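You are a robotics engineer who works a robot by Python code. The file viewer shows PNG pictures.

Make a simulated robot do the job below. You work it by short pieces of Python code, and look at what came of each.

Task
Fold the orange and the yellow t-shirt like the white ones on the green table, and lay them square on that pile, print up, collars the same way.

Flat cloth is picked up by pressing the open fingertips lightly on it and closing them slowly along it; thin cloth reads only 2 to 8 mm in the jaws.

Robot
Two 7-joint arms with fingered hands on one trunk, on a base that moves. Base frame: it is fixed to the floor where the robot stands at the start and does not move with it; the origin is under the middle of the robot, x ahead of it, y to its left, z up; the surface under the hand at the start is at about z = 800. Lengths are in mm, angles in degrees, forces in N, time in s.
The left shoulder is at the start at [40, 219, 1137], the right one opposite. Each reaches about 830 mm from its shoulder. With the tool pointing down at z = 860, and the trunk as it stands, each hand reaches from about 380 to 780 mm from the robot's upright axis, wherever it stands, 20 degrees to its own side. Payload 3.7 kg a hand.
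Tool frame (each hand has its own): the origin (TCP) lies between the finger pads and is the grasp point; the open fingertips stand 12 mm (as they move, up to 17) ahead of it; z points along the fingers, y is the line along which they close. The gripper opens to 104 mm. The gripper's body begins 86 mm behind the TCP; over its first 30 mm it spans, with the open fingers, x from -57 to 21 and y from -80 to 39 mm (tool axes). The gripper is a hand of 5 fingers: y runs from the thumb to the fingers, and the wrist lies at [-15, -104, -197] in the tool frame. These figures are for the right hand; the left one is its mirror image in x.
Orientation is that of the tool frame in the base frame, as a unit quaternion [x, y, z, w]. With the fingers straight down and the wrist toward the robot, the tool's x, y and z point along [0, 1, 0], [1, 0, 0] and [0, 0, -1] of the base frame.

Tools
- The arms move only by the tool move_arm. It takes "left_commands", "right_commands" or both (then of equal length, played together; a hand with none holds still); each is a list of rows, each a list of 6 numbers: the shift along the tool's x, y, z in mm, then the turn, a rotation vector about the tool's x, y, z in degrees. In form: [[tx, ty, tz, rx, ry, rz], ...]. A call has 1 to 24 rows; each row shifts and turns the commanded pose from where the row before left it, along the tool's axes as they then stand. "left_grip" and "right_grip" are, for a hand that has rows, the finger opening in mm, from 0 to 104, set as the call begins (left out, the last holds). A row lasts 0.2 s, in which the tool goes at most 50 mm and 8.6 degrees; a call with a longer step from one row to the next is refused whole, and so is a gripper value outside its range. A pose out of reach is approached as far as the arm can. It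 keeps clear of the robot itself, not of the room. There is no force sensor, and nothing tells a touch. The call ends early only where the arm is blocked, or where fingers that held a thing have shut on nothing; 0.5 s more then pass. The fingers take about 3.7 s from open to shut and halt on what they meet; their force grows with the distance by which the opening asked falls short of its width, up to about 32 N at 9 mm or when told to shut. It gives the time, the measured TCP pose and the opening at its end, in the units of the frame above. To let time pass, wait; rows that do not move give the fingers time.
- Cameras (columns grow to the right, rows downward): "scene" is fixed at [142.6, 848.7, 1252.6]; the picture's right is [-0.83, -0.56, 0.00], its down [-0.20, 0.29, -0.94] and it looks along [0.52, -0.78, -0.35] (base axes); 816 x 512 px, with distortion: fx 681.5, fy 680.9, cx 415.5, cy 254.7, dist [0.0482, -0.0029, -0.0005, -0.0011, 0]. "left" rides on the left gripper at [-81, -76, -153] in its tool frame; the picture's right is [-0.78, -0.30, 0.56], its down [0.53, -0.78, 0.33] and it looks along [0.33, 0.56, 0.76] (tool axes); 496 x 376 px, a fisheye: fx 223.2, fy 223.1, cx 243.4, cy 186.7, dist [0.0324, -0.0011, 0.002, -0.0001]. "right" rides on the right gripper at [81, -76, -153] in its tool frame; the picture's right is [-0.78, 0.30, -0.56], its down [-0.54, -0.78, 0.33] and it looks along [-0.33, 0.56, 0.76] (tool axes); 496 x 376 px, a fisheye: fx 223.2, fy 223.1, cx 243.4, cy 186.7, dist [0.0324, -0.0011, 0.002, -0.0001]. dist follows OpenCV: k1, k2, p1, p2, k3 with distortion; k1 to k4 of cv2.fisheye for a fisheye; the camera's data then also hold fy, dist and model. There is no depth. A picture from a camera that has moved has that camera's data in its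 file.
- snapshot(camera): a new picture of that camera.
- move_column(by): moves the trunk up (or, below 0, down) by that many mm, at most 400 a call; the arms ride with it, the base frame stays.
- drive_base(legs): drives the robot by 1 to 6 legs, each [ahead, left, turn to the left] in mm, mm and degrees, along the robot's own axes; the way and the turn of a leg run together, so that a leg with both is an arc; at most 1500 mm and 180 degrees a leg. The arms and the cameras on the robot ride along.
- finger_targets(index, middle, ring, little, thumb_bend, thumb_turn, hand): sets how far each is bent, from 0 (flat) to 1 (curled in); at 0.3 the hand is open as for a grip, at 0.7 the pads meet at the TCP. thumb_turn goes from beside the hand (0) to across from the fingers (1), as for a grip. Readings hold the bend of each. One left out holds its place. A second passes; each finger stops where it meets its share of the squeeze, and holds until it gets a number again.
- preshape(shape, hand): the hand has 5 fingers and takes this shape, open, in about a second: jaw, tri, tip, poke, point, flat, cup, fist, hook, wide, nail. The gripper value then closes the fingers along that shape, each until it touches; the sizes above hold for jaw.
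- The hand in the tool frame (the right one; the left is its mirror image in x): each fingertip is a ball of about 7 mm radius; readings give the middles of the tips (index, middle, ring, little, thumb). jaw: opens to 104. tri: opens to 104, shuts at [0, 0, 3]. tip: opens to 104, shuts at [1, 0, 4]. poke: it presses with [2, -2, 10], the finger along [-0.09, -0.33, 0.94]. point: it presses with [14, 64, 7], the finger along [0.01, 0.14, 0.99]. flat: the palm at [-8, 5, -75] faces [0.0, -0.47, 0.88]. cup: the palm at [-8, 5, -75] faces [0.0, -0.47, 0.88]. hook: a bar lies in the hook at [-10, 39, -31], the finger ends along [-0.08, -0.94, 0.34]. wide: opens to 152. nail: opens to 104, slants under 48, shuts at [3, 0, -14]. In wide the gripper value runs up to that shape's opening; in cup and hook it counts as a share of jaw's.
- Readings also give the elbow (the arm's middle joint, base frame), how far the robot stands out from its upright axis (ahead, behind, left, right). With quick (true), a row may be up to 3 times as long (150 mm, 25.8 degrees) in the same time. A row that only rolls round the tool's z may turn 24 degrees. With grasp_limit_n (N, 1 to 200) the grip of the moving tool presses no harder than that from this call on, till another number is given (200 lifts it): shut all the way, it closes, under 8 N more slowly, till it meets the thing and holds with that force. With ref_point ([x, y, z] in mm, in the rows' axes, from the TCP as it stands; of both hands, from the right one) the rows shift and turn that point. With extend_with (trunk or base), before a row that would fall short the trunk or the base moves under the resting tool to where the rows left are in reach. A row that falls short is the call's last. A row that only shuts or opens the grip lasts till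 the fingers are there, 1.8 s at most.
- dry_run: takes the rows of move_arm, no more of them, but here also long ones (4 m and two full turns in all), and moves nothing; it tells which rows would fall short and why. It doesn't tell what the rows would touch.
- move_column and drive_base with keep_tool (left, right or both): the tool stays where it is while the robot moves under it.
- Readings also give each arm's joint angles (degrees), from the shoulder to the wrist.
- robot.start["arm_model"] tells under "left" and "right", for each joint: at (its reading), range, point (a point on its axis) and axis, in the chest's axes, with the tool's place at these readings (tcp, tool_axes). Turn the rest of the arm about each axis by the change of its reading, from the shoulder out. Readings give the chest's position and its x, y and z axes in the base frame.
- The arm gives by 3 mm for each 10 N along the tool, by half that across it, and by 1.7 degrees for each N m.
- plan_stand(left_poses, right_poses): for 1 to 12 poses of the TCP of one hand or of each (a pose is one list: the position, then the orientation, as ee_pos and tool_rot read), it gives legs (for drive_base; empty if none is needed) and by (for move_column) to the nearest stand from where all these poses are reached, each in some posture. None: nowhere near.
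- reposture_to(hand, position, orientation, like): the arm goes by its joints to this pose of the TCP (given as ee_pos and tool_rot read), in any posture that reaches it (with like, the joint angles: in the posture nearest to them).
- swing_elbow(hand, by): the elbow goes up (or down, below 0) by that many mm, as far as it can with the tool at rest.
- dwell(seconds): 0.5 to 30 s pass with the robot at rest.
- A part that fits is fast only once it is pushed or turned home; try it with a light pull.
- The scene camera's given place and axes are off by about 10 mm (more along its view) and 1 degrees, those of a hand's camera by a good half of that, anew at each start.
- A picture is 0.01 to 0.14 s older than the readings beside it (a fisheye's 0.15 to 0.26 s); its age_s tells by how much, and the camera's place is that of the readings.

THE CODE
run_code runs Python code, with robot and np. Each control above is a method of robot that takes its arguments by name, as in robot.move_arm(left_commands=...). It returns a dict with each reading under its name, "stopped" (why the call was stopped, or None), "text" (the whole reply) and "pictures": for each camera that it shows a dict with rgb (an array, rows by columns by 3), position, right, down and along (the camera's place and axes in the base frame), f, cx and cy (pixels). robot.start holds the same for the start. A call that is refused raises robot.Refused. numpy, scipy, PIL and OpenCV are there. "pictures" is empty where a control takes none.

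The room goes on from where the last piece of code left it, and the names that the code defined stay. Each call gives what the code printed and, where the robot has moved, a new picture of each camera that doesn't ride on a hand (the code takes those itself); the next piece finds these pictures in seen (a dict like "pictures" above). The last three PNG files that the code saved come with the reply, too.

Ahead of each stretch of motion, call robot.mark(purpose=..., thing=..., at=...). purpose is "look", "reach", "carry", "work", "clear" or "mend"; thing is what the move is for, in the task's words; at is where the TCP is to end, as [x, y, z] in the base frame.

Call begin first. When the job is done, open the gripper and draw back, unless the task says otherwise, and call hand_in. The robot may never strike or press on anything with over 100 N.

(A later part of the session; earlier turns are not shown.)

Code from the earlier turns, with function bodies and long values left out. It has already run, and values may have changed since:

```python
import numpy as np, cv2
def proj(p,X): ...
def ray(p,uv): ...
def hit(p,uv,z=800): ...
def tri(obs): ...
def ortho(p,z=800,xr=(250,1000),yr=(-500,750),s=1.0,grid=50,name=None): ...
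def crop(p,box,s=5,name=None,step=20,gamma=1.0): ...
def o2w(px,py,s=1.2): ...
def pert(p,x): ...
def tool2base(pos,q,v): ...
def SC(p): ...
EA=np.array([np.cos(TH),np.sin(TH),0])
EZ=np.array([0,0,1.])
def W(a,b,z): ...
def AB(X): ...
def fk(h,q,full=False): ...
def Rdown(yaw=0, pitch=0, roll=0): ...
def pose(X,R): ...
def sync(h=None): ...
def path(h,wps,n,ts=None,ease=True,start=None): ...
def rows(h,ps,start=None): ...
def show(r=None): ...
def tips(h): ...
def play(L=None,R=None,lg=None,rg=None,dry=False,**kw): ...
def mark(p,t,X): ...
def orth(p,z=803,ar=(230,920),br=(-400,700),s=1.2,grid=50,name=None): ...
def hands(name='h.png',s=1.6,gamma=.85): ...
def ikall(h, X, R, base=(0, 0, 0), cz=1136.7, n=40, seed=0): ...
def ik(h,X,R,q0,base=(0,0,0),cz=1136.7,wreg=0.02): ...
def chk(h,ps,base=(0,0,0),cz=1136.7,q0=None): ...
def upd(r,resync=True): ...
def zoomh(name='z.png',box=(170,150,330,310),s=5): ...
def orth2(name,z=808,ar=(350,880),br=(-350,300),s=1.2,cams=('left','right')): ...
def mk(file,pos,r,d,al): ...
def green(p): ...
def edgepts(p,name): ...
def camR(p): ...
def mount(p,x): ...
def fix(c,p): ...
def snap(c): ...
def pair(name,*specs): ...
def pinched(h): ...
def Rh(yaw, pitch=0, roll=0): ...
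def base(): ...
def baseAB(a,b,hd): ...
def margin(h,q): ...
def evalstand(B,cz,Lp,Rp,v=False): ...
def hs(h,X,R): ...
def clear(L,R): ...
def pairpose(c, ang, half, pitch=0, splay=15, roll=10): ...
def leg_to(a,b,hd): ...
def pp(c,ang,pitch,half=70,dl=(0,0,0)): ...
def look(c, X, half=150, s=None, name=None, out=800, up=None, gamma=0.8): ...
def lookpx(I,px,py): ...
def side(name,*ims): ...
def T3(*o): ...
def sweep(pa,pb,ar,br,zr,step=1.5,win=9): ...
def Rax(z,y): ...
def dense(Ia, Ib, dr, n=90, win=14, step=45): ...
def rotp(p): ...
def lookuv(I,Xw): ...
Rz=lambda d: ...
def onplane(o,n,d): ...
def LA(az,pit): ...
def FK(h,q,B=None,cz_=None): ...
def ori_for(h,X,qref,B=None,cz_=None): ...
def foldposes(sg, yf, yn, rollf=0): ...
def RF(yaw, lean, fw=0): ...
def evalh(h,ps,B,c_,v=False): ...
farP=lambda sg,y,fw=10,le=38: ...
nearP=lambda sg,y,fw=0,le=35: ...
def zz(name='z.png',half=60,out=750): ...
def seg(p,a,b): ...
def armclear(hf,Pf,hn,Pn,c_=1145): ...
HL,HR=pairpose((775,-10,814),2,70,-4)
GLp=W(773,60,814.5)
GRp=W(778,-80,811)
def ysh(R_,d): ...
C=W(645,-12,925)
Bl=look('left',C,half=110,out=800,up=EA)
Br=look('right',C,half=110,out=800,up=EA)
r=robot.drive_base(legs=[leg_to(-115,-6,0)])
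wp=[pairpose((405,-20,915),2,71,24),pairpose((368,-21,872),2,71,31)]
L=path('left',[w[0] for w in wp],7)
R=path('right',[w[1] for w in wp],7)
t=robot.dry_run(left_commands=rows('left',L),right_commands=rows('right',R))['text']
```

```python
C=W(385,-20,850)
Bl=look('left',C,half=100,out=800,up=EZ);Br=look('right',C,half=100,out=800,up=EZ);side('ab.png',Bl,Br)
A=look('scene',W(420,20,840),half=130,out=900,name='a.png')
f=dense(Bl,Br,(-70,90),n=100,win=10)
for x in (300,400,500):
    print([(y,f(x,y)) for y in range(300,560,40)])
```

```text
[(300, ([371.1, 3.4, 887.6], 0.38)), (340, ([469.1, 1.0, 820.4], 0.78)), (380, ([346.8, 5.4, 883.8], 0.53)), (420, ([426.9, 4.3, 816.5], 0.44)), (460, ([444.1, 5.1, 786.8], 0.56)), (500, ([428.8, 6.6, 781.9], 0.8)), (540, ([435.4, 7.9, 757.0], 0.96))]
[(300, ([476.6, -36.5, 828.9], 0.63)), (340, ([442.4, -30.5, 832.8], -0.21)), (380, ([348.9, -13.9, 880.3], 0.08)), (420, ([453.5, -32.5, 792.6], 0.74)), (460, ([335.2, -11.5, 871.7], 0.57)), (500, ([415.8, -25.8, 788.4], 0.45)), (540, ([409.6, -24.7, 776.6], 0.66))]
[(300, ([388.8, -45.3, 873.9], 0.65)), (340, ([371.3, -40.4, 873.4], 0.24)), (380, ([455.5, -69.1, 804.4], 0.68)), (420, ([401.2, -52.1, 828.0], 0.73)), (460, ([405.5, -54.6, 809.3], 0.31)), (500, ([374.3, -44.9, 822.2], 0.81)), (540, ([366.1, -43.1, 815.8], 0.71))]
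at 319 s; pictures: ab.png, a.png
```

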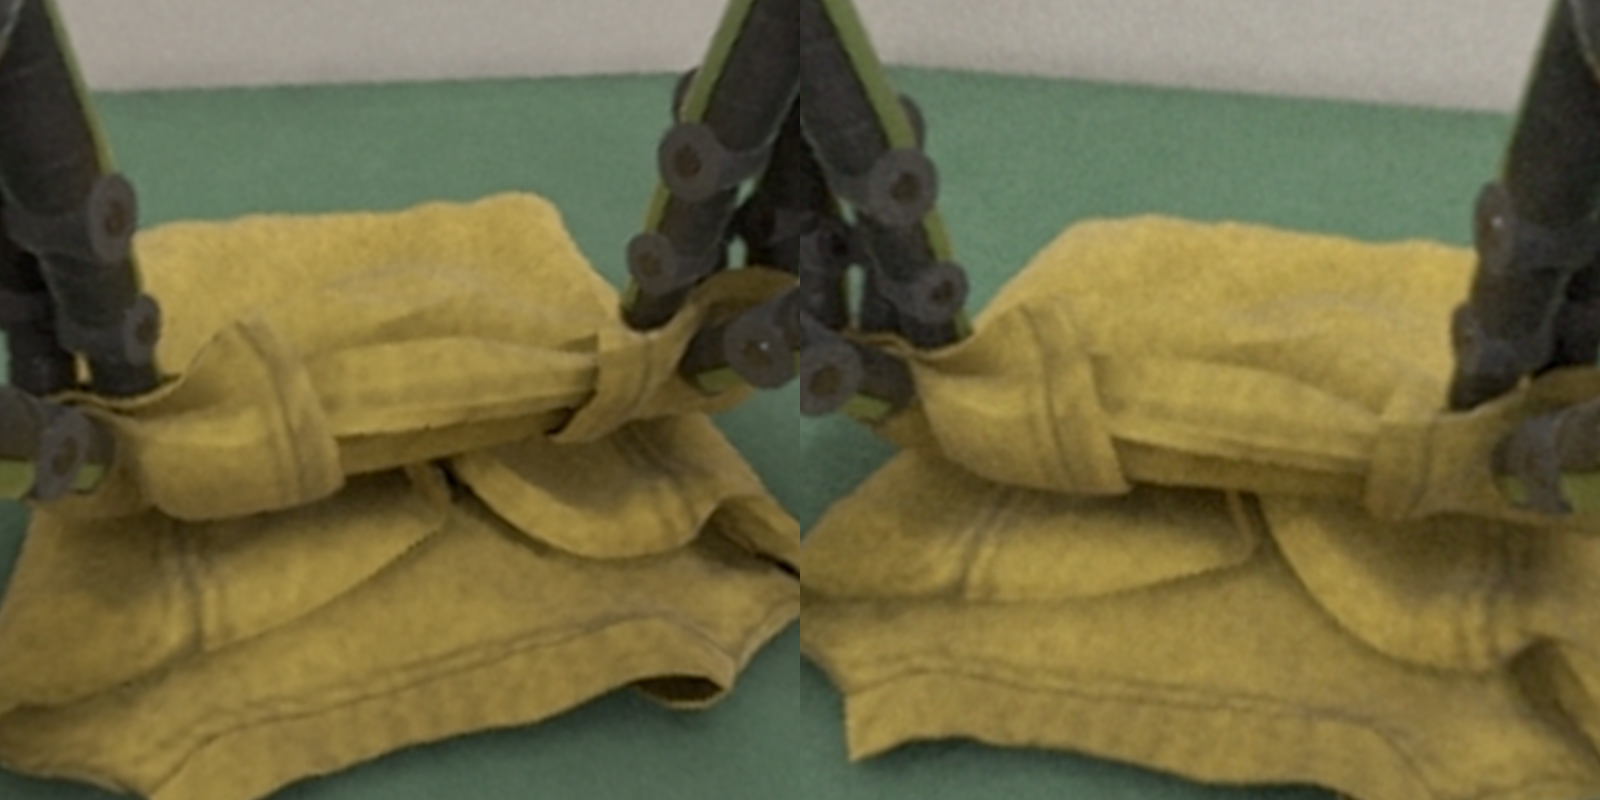

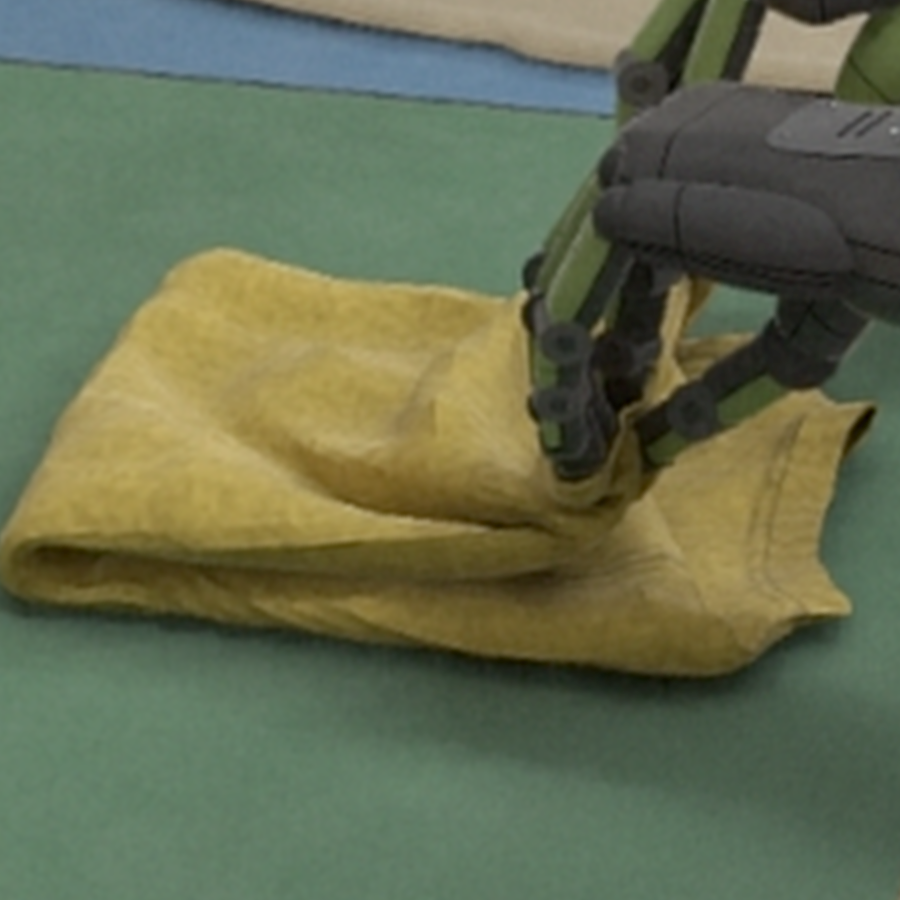

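```python
wp=[pairpose((350,-21,860),2,72.5,42),pairpose((338,-22,847),2,73,52)]
L=path('left',[w[0] for w in wp],6);R=path('right',[w[1] for w in wp],6)
w2=[pairpose((316,-23,866),2,74,52),pairpose((320,-22,905),2,74,40)]
L2=path('left',[w[0] for w in w2],5,start=L[-1]);R2=path('right',[w[1] for w in w2],5,start=R[-1])
print(clear(L+L2,R+R2));chk('left',[L[-1],L2[2]],base(),1146)
t=robot.dry_run(left_commands=rows('left',L+L2),right_commands=rows('right',R+R2))['text'];print(t[:400])
if 'every row' in t:
    play(L,R);print(pinched('left'),pinched('right'))
    hands('h.png');snap('scene')
    A=look('scene',W(420,20,840),half=150,out=900,name='a.png')
    orth2('o.png',z=820,ar=(250,660),br=(-180,150),s=1.6,cams=('left','right','scene'))
```

```text
[26, 27, 28, 29, 29, 29, 30, 31, 31, 31, 31]
left [335.5  51.  847. ] [ 47.  40. -99. 121. -49. -74.  96.] err 0.0 elbow [108. 401. 970.]
left [313.9  51.1 886.1] [ 46.  42. -92. 133. -37. -76.  85.] err 0.0 elbow [102. 411. 974.]
every row is in reach
left fingertips at the last pose, as now bent (base frame): [[318.0, 72.0, 904.0], [321.0, 90.0, 905.0], [317.0, 108.0, 905.0], [314.0, 123.0, 917.0], [307.0, 80.0, 896.0]]
right fingertips at the last pose, as now bent (base frame): [[334.0, -59.0, 904.0], [342.0, -74.0, 905.0], [342.0, -92.0, 906.0], [342.0, -107.0, 917.0], [326.0, -70.0, 895.0]]
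t 320.3 stopped: None base [-111.6, -18.4, 5.4] chest [-110.9, -17.7, 1146.5] out [480.0, 350.0, 470.0, 510.0]
left [336.2  50.8 847.3] err [ 0.8 -0.1  0.3] rot err [-0.1 -0.  -0.3] w 0.0 q [52.8, 39.3, -106.1, 121.2, -47.4, -77.2, 99.6] elb [126.9 398.3 987.1]
right [341.5 -95.1 847. ] err [ 0.9 -0.2  0. ] rot err [-0.  -0.1  0.1] w 0.0 q [41.8, 48.8, -92.1, 121.9, -52.5, -61.2, 98.5] elb [  76.1 -451.6  979.9]
(np.float64(14.8), np.float64(14.4)) (np.float64(14.3), np.float64(15.3))
at 321 s; pictures: scene, h.png, a.png, o.png
```

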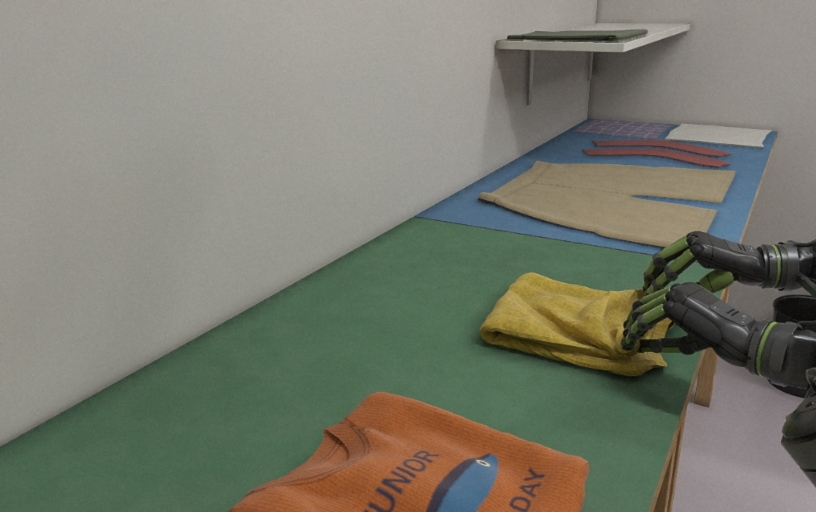

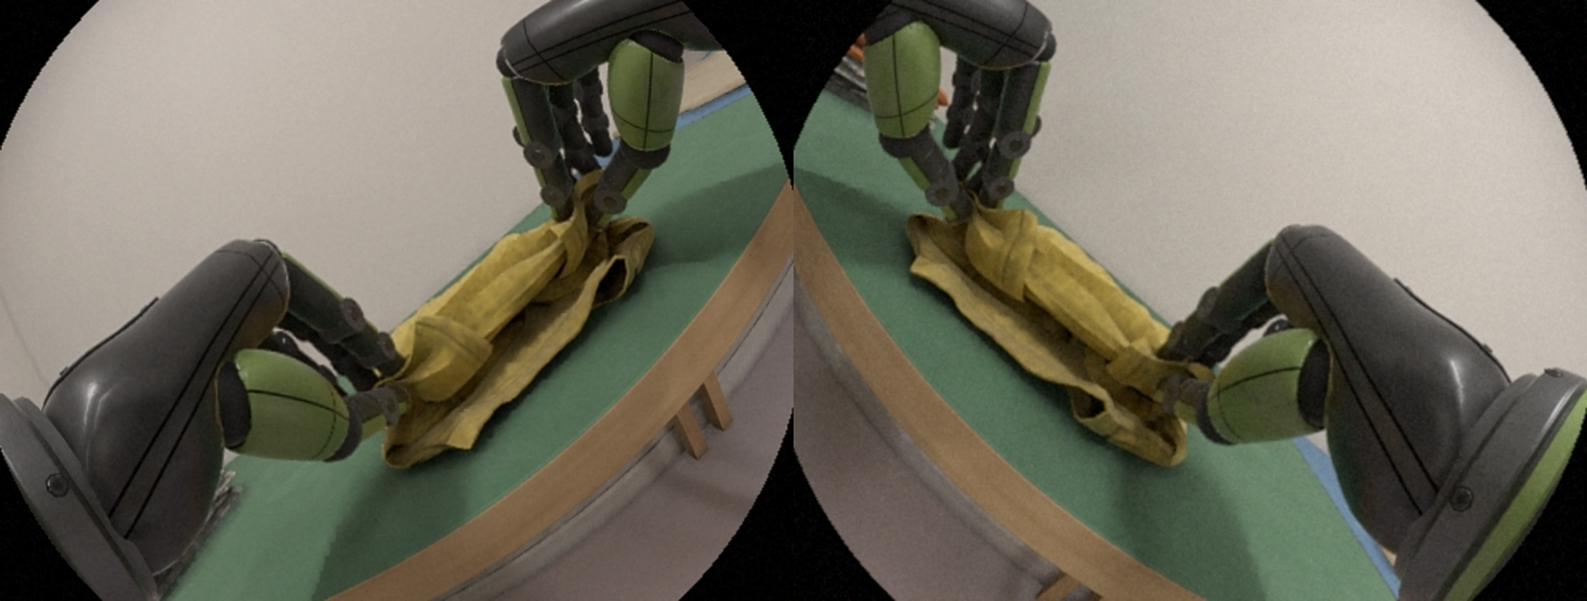

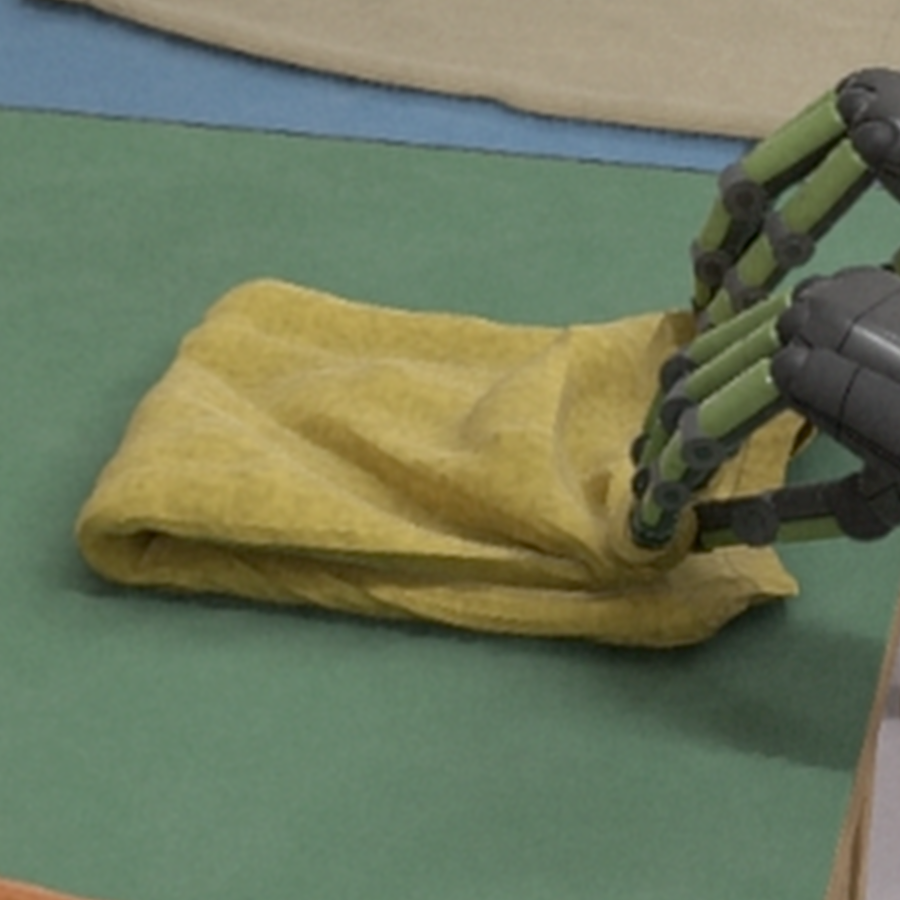

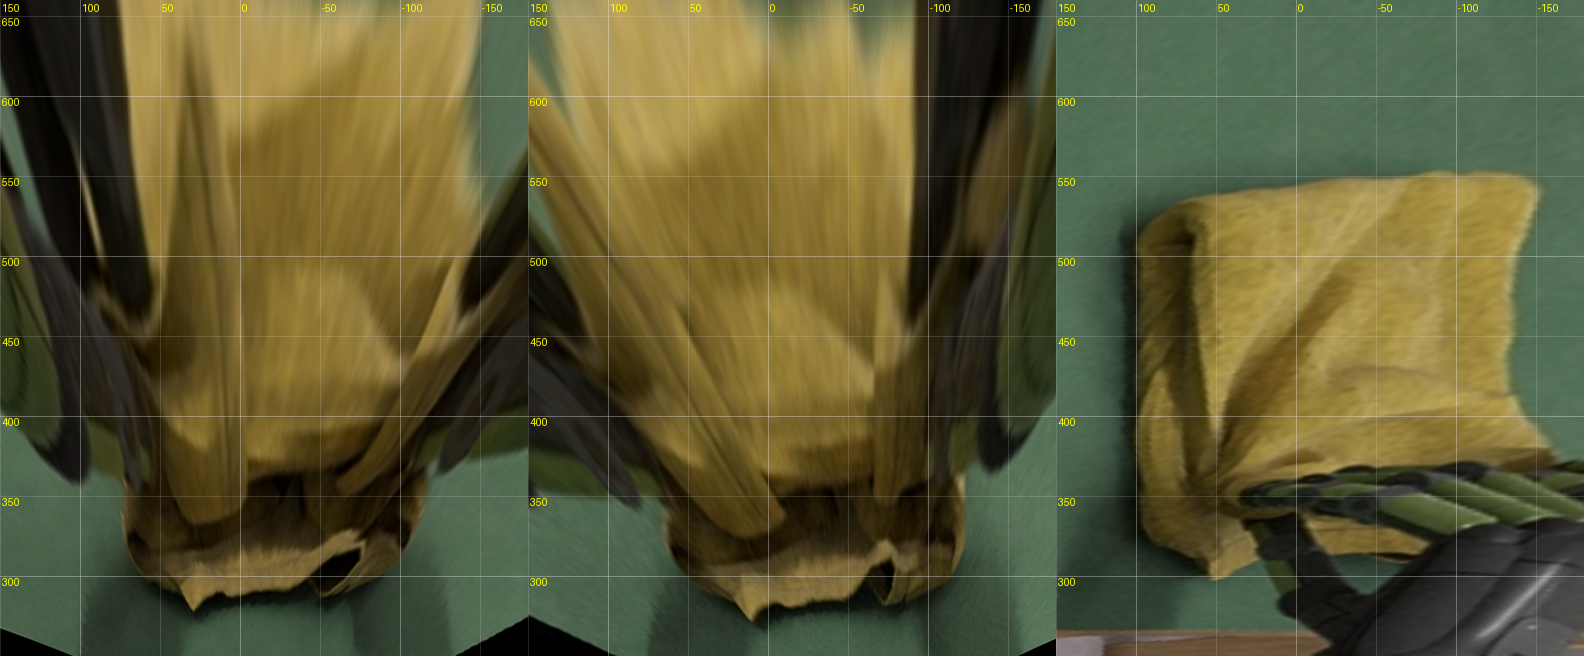

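```python
w1=pairpose((336,-22,852),2,73,52)
L=path('left',[w1[0]],3,ease=False);R=path('right',[w1[1]],3,ease=False)
w2=[pairpose((312,-23,868),2,74,52),pairpose((315,-22,905),2,74,38),pairpose((365,-20,935),2,72,15)]
L+=path('left',[w[0] for w in w2],10,ts=[.3,.62,1],start=L[-1]);R+=path('right',[w[1] for w in w2],10,ts=[.3,.62,1],start=R[-1])
mark('clear','yellow t-shirt, hem',L[-1][0])
play(L,R,lg=34,rg=34)
hands('h.png');snap('scene')
A=look('scene',W(420,0,830),half=150,out=900,name='a.png')
orth2('o.png',z=825,ar=(250,660),br=(-180,150),s=1.6,cams=('left','right','scene'))
```

```text
t 323.9 stopped: None base [-111.6, -18.4, 5.4] chest [-110.5, -17.9, 1146.8] out [540.0, 350.0, 480.0, 510.0]
left [363.3  52.7 935.3] err [0.8 0.8 0.3] rot err [-0.1 -0.  -0.2] w 32.2 q [78.0, 42.3, -86.9, 125.6, 31.6, -69.6, 79.1] elb [ 168.3  411.7 1097.1]
right [368.3 -92.4 935.4] err [ 0.8 -0.5  0.4] rot err [ 0.1 -0.1  0.3] w 35.3 q [73.8, 48.6, -81.7, 125.5, 34.8, -63.2, 69.6] elb [ 144.6 -450.5 1088.2]
at 324 s; pictures: scene, h.png, a.png, o.png
```

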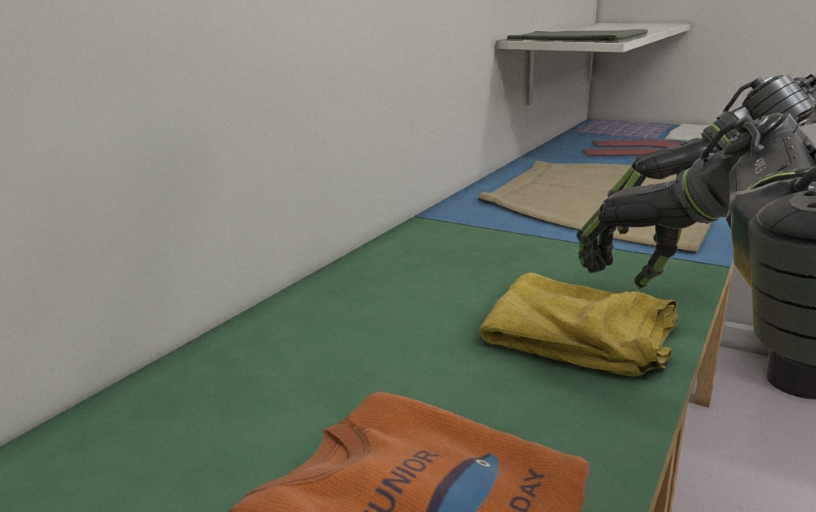

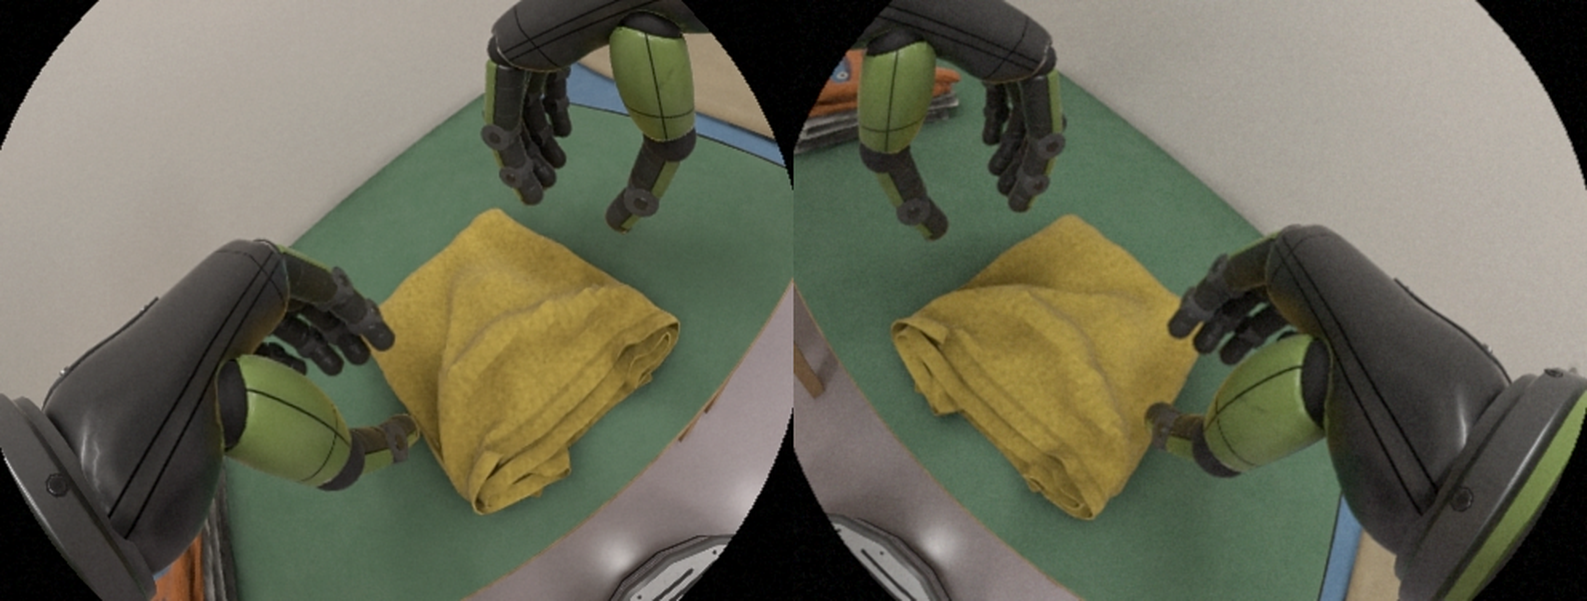

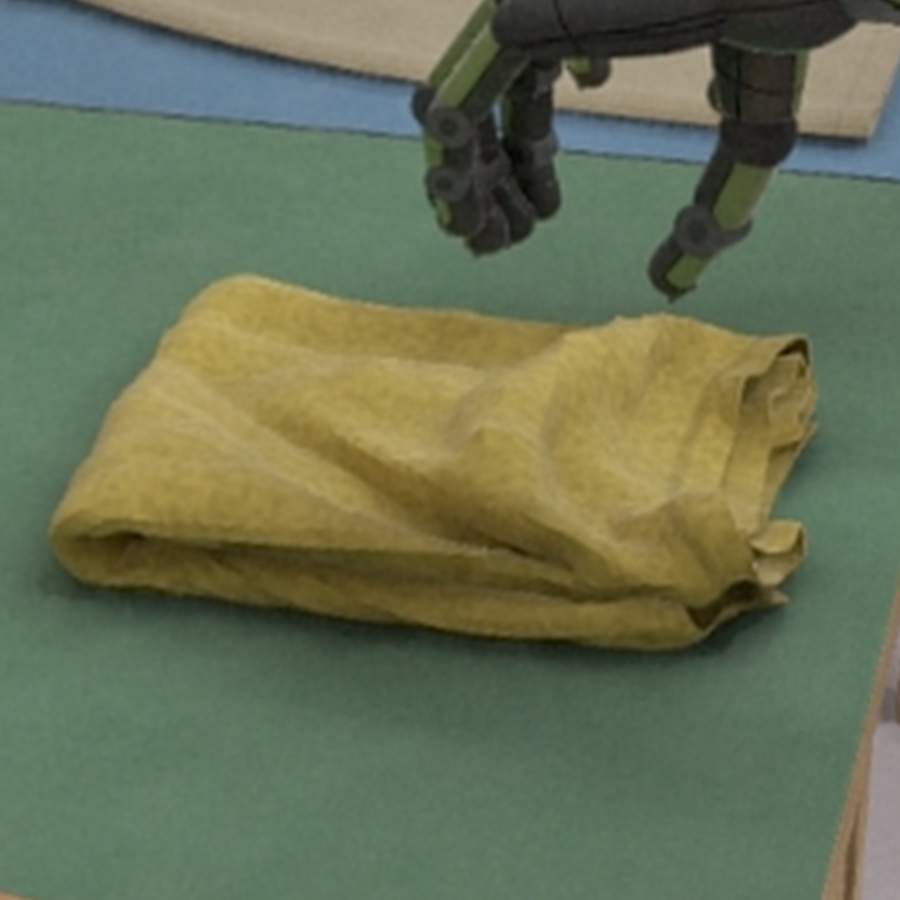

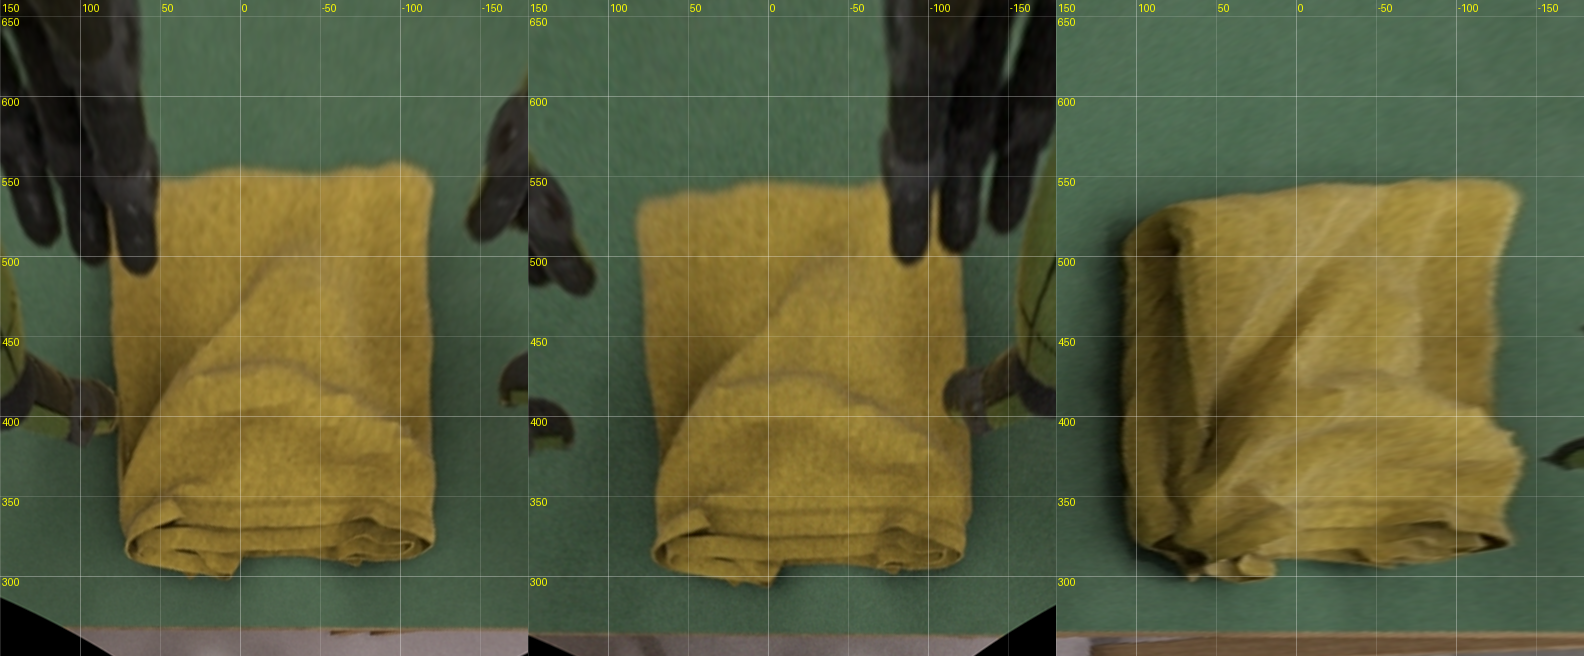

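```python
wp=[pairpose((470,-19,905),3,70,2),pairpose((520,-19,862),3.5,69,-7)]
L=path('left',[w[0] for w in wp],8);R=path('right',[w[1] for w in wp],8)
print(clear(L,R))
mark('reach','yellow t-shirt, folded end',W(520,50,817))
play(L,R,lg=46,rg=46)
hands('h.png');snap('scene')
orth2('o.png',z=820,ar=(420,600),br=(-150,110),s=3,cams=('left','right'))
```

```text
[27, 26, 25, 24, 23, 22, 21, 21]
t 326.1 stopped: None base [-111.6, -18.4, 5.4] chest [-108.6, -17.3, 1145.9] out [710.0, 350.0, 380.0, 400.0]
left [516.7  49.6 861.7] err [ 0.9 -0.3 -0.3] rot err [-0.1 -0.  -0.1] w 42.8 q [78.2, 21.5, -84.6, 66.1, 70.1, -55.4, 40.3] elb [ 221.4  310.6 1087. ]
right [525.5 -87.7 861.6] err [ 1.3  0.2 -0.4] rot err [0.2 0.  0.1] w 46.3 q [77.0, 23.0, -81.2, 61.6, 76.9, -55.1, 24.3] elb [ 220.4 -331.8 1081.9]
at 326 s; pictures: scene, h.png, o.png
```

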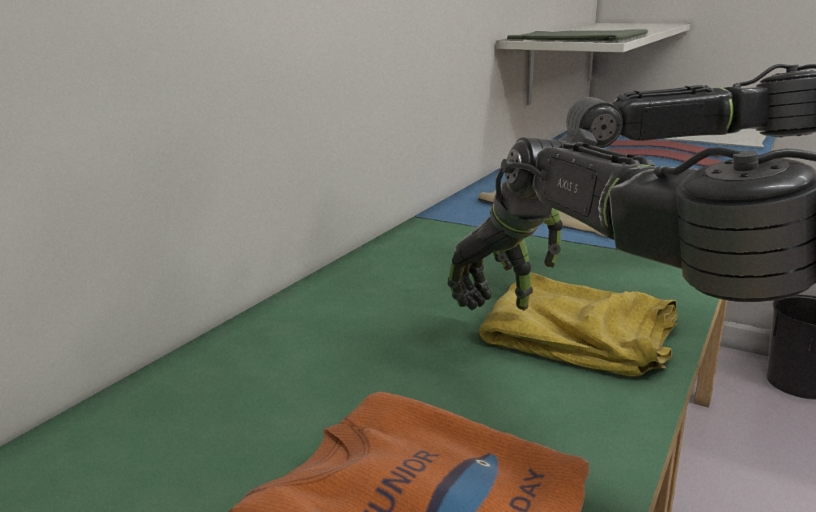

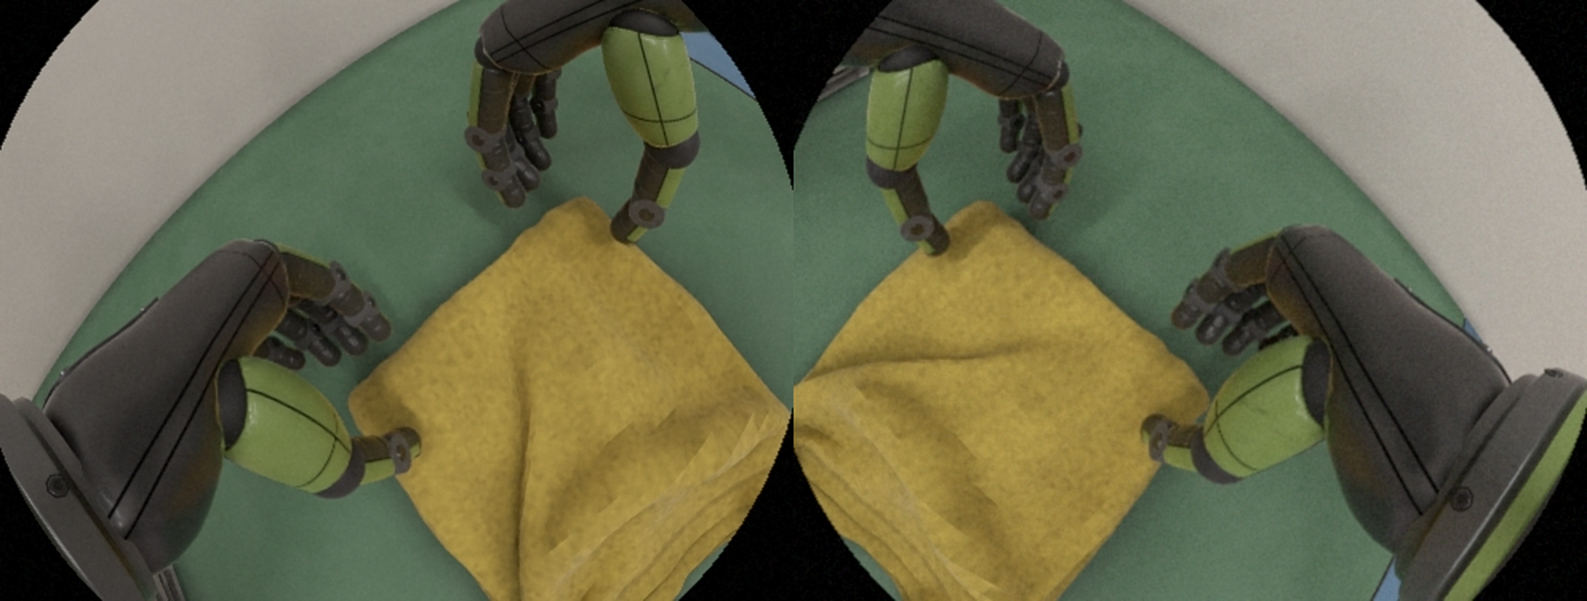

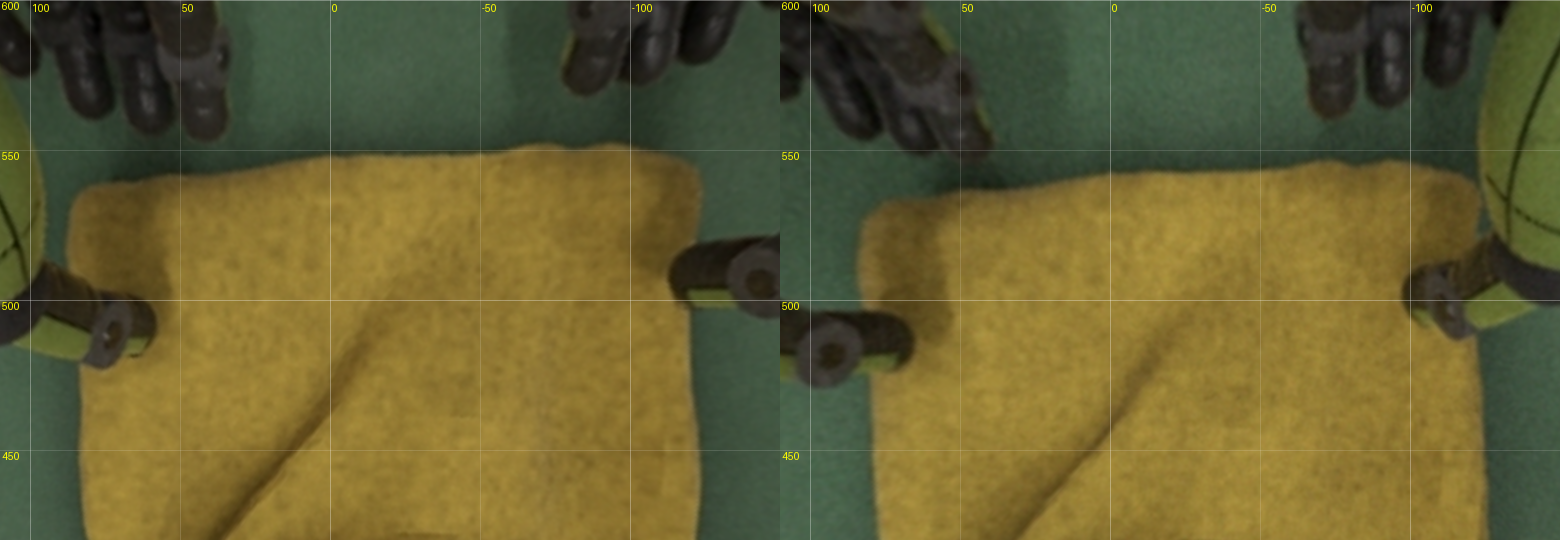

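```python
HL,HR=pairpose((525,-19,817),3.5,69,-7)
GLp=W(524,50,817.5);GRp=W(528,-88,813.5)
L=path('left',[(GLp+EZ*22,HL[1]),(GLp,HL[1])],6,ts=[.45,1]);R=path('right',[(GRp+EZ*24,HR[1]),(GRp,HR[1])],6,ts=[.45,1])
print(clear(L,R));play(L,R);tips('left');tips('right');zz()
look(snap('scene'),W(520,20,820),half=90,out=800,name='a.png');
```

```text
[21, 21, 21, 21, 21, 21]
t 327.7 stopped: None base [-111.6, -18.4, 5.4] chest [-109.2, -17.6, 1145.4] out [720.0, 350.0, 370.0, 380.0]
left [526.1  50.  819.5] err [2.1 0.  2. ] rot err [-0.  -0.2  0. ] w 43.2 q [75.0, 18.6, -86.3, 59.3, 70.3, -50.2, 37.1] elb [ 222.1  295.4 1068. ]
right [529.7 -87.5 815.3] err [1.7 0.5 1.8] rot err [ 0.2 -0.1  0.1] w 45.9 q [72.6, 20.4, -81.1, 55.8, 75.8, -50.6, 20.8] elb [ 218.6 -317.7 1058. ]
left tool [[-6.0, 30.4, 4.4], [11.1, 29.3, 3.8], [28.4, 29.5, 0.1], [43.0, 32.2, -12.5], [0.0, -30.9, 3.4]] bend [0.52, 0.53, 0.52, 0.53, 0.54, 1.0]
   ab [[554.0, 37.4, 813.0], [556.0, 54.2, 810.2], [559.7, 71.5, 810.2], [566.8, 87.3, 819.2], [495.5, 55.6, 819.7]]
right tool [[5.8, 30.5, 3.5], [-10.8, 30.0, 4.2], [-27.4, 30.2, 0.3], [-42.5, 32.3, -13.0], [-0.2, -31.1, 3.2]] bend [0.52, 0.53, 0.53, 0.53, 0.52, 1.0]
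   ab [[556.1, -71.8, 809.6], [560.4, -87.4, 805.6], [566.1, -103.4, 805.9], [574.8, -119.0, 815.5], [500.0, -97.1, 815.7]]
at 328 s; pictures: scene, z.png, a.png
```

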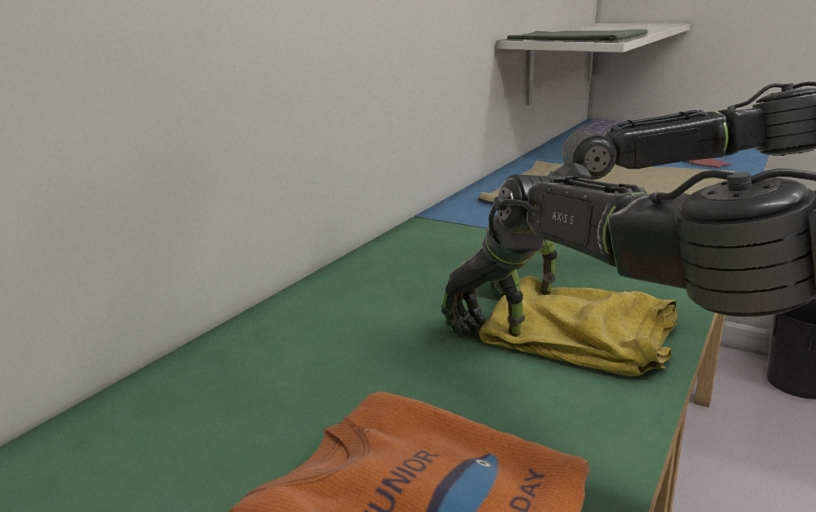

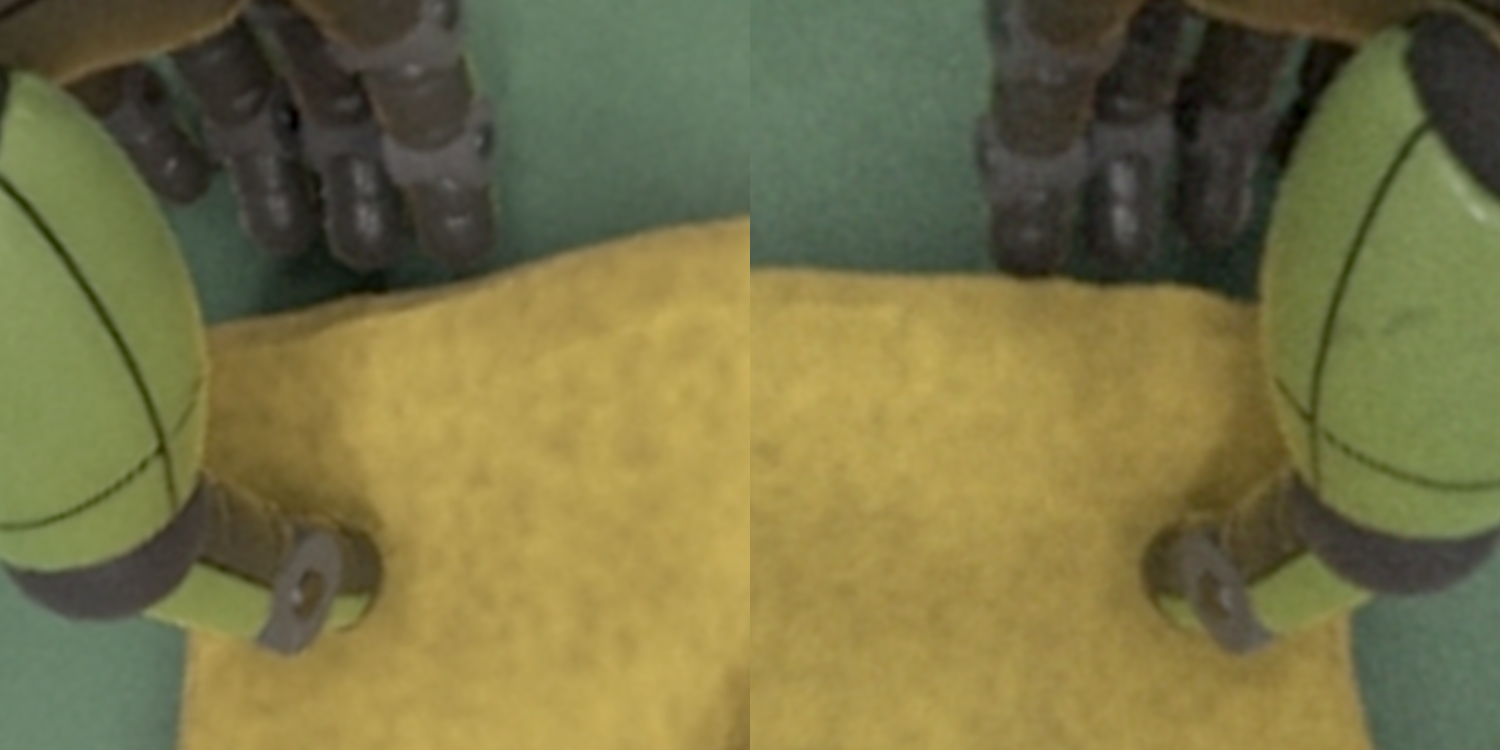

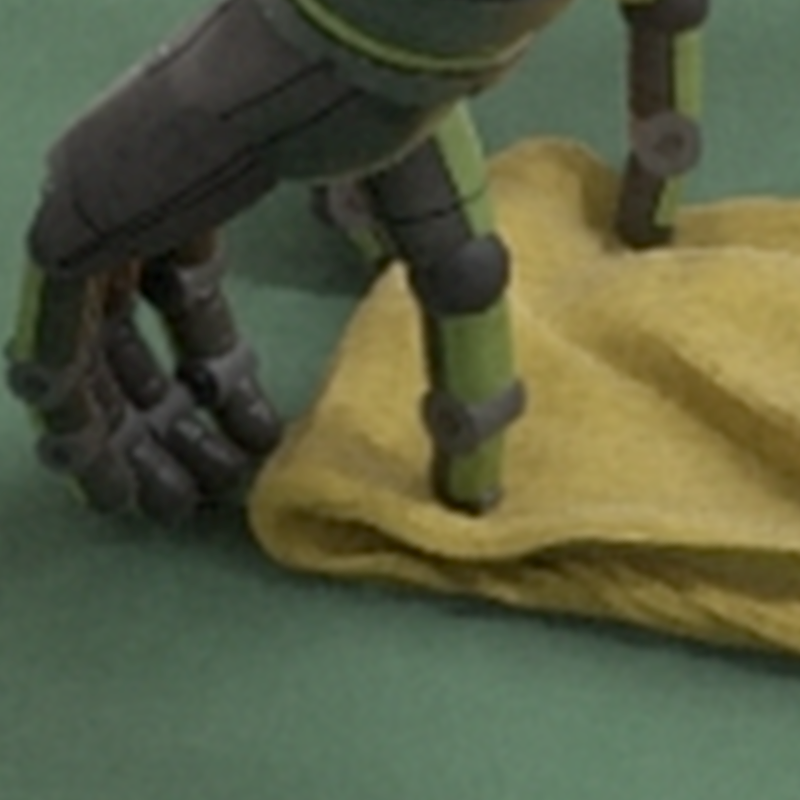

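```python
L=path('left',[(GLp+ysh(HL[1],-1.5)-EZ*1.2,HL[1]),(GLp+ysh(HL[1],-11)-EZ*3.5,HL[1])],8,ts=[.13,1],ease=False);L+=[L[-1]]*2
R=path('right',[(GRp+ysh(HR[1],-1.5)-EZ*1.2,HR[1]),(GRp+ysh(HR[1],-11)-EZ*3.5,HR[1])],8,ts=[.13,1],ease=False);R+=[R[-1]]*2
mark('carry','yellow t-shirt, onto the pile',W(332,502,900))
play(L,R,lg=0,rg=0,grasp_limit_n=12);tips('left');tips('right');print(pinched('left'),pinched('right'));zz()
look(snap('scene'),W(520,20,820),half=90,out=800,name='a.png');
```

```text
t 330.3 stopped: None base [-111.6, -18.4, 5.4] chest [-109.7, -17.5, 1146.5] out [700.0, 350.0, 380.0, 390.0]
left [515.6  50.1 818.5] err [ 2.3 -2.1  4.5] rot err [-0.2 -0.2 -0. ] w 0.5 q [74.6, 20.4, -86.6, 63.0, 68.8, -50.3, 39.7] elb [ 218.8  303.9 1067. ]
right [519.9 -90.1 813.9] err [2.2 1.4 3.9] rot err [ 0.3 -0.1  0.1] w 0.0 q [72.7, 22.5, -82.9, 59.6, 75.8, -49.7, 23.2] elb [ 215.6 -329.4 1060.1]
left tool [[-3.8, 3.3, 3.8], [11.0, 3.7, 4.4], [27.9, -0.7, 1.2], [42.2, 1.9, -11.7], [-0.1, -16.5, 3.7]] bend [0.7, 0.7, 0.71, 0.72, 0.63, 1.0]
   ab [[517.6, 45.1, 815.2], [520.4, 59.1, 811.5], [519.6, 76.8, 811.6], [526.6, 92.4, 820.9], [499.0, 52.6, 816.8]]
right tool [[5.6, 4.1, 4.6], [-11.2, 4.3, 4.3], [-28.3, 1.0, 0.6], [-43.3, 2.3, -11.3], [0.4, -16.0, 3.7]] bend [0.69, 0.7, 0.71, 0.72, 0.64, 1.0]
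   ab [[521.3, -82.8, 810.1], [526.4, -98.5, 806.9], [528.9, -116.1, 807.3], [536.6, -131.6, 815.6], [504.0, -94.2, 812.2]]
(np.float64(19.8), np.float64(20.2)) (np.float64(20.1), np.float64(20.3))
at 331 s; pictures: scene, z.png, a.png
```

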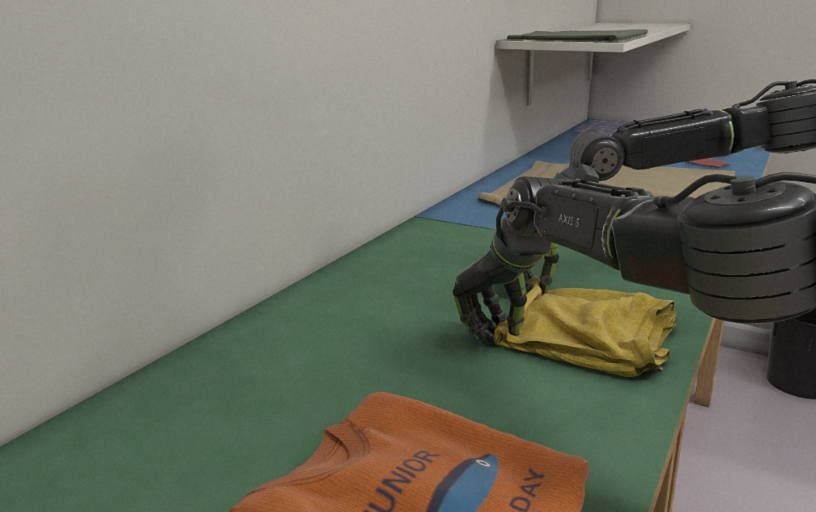

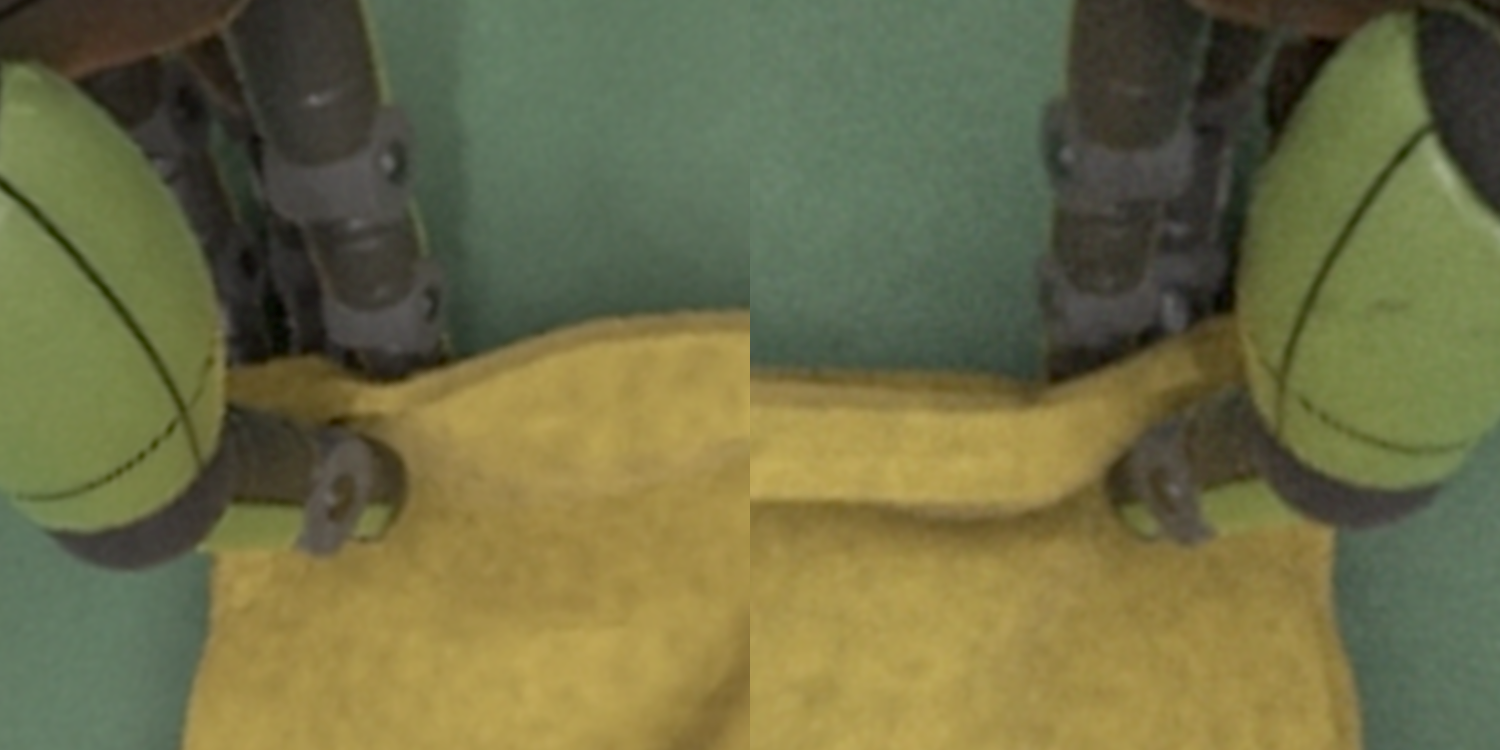

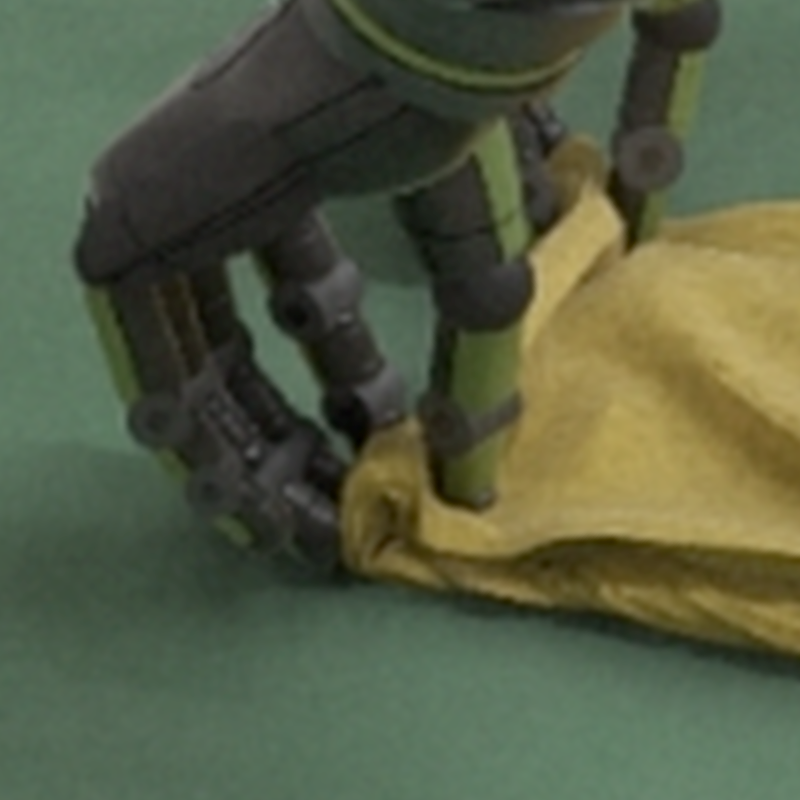

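```python
wp=[pairpose((508,-19,850),3.5,71,-7),pairpose((480,-19,945),2.5,71,-9),pairpose((455,-15,1020),1,71,-6),pairpose((452,-10,1055),0,71,-2)]
L=path('left',[w[0] for w in wp],13);R=path('right',[w[1] for w in wp],13)
print(clear(L,R))
t=robot.dry_run(left_commands=rows('left',L),right_commands=rows('right',R))['text'];print(t[:100])
if 'every row' in t:
    play(L,R);print(pinched('left'),pinched('right'))
    hands('h.png');snap('scene')
    look('scene',W(452,-10,940),half=170,out=900,name='a.png')
```

```text
[26, 25, 25, 25, 25, 25, 25, 25, 25, 25, 25, 25, 25]
every row is in reach
left fingertips at the last pose, as now bent (base frame): [[448.0, 96.0, 105
t 334.1 stopped: None base [-111.6, -18.4, 5.4] chest [-109.0, -17.2, 1142.5] out [620.0, 360.0, 440.0, 450.0]
left [ 453.2   61.  1054.9] err [ 1.2 -0.  -0.1] rot err [ 0.1 -0.1  0.1] w 0.0 q [96.4, 32.3, -79.2, 89.5, 77.6, -72.2, 47.5] elb [ 201.3  365.6 1178.1]
right [ 453.   -80.1 1055.4] err [1.  0.9 0.4] rot err [0.1 0.1 0.1] w 0.0 q [95.1, 33.2, -77.3, 89.9, 77.1, -73.3, 46.8] elb [ 201.8 -383.6 1171.9]
(np.float64(19.8), np.float64(20.2)) (np.float64(19.599999999999998), np.float64(21.0))
at 335 s; pictures: scene, h.png, a.png
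```

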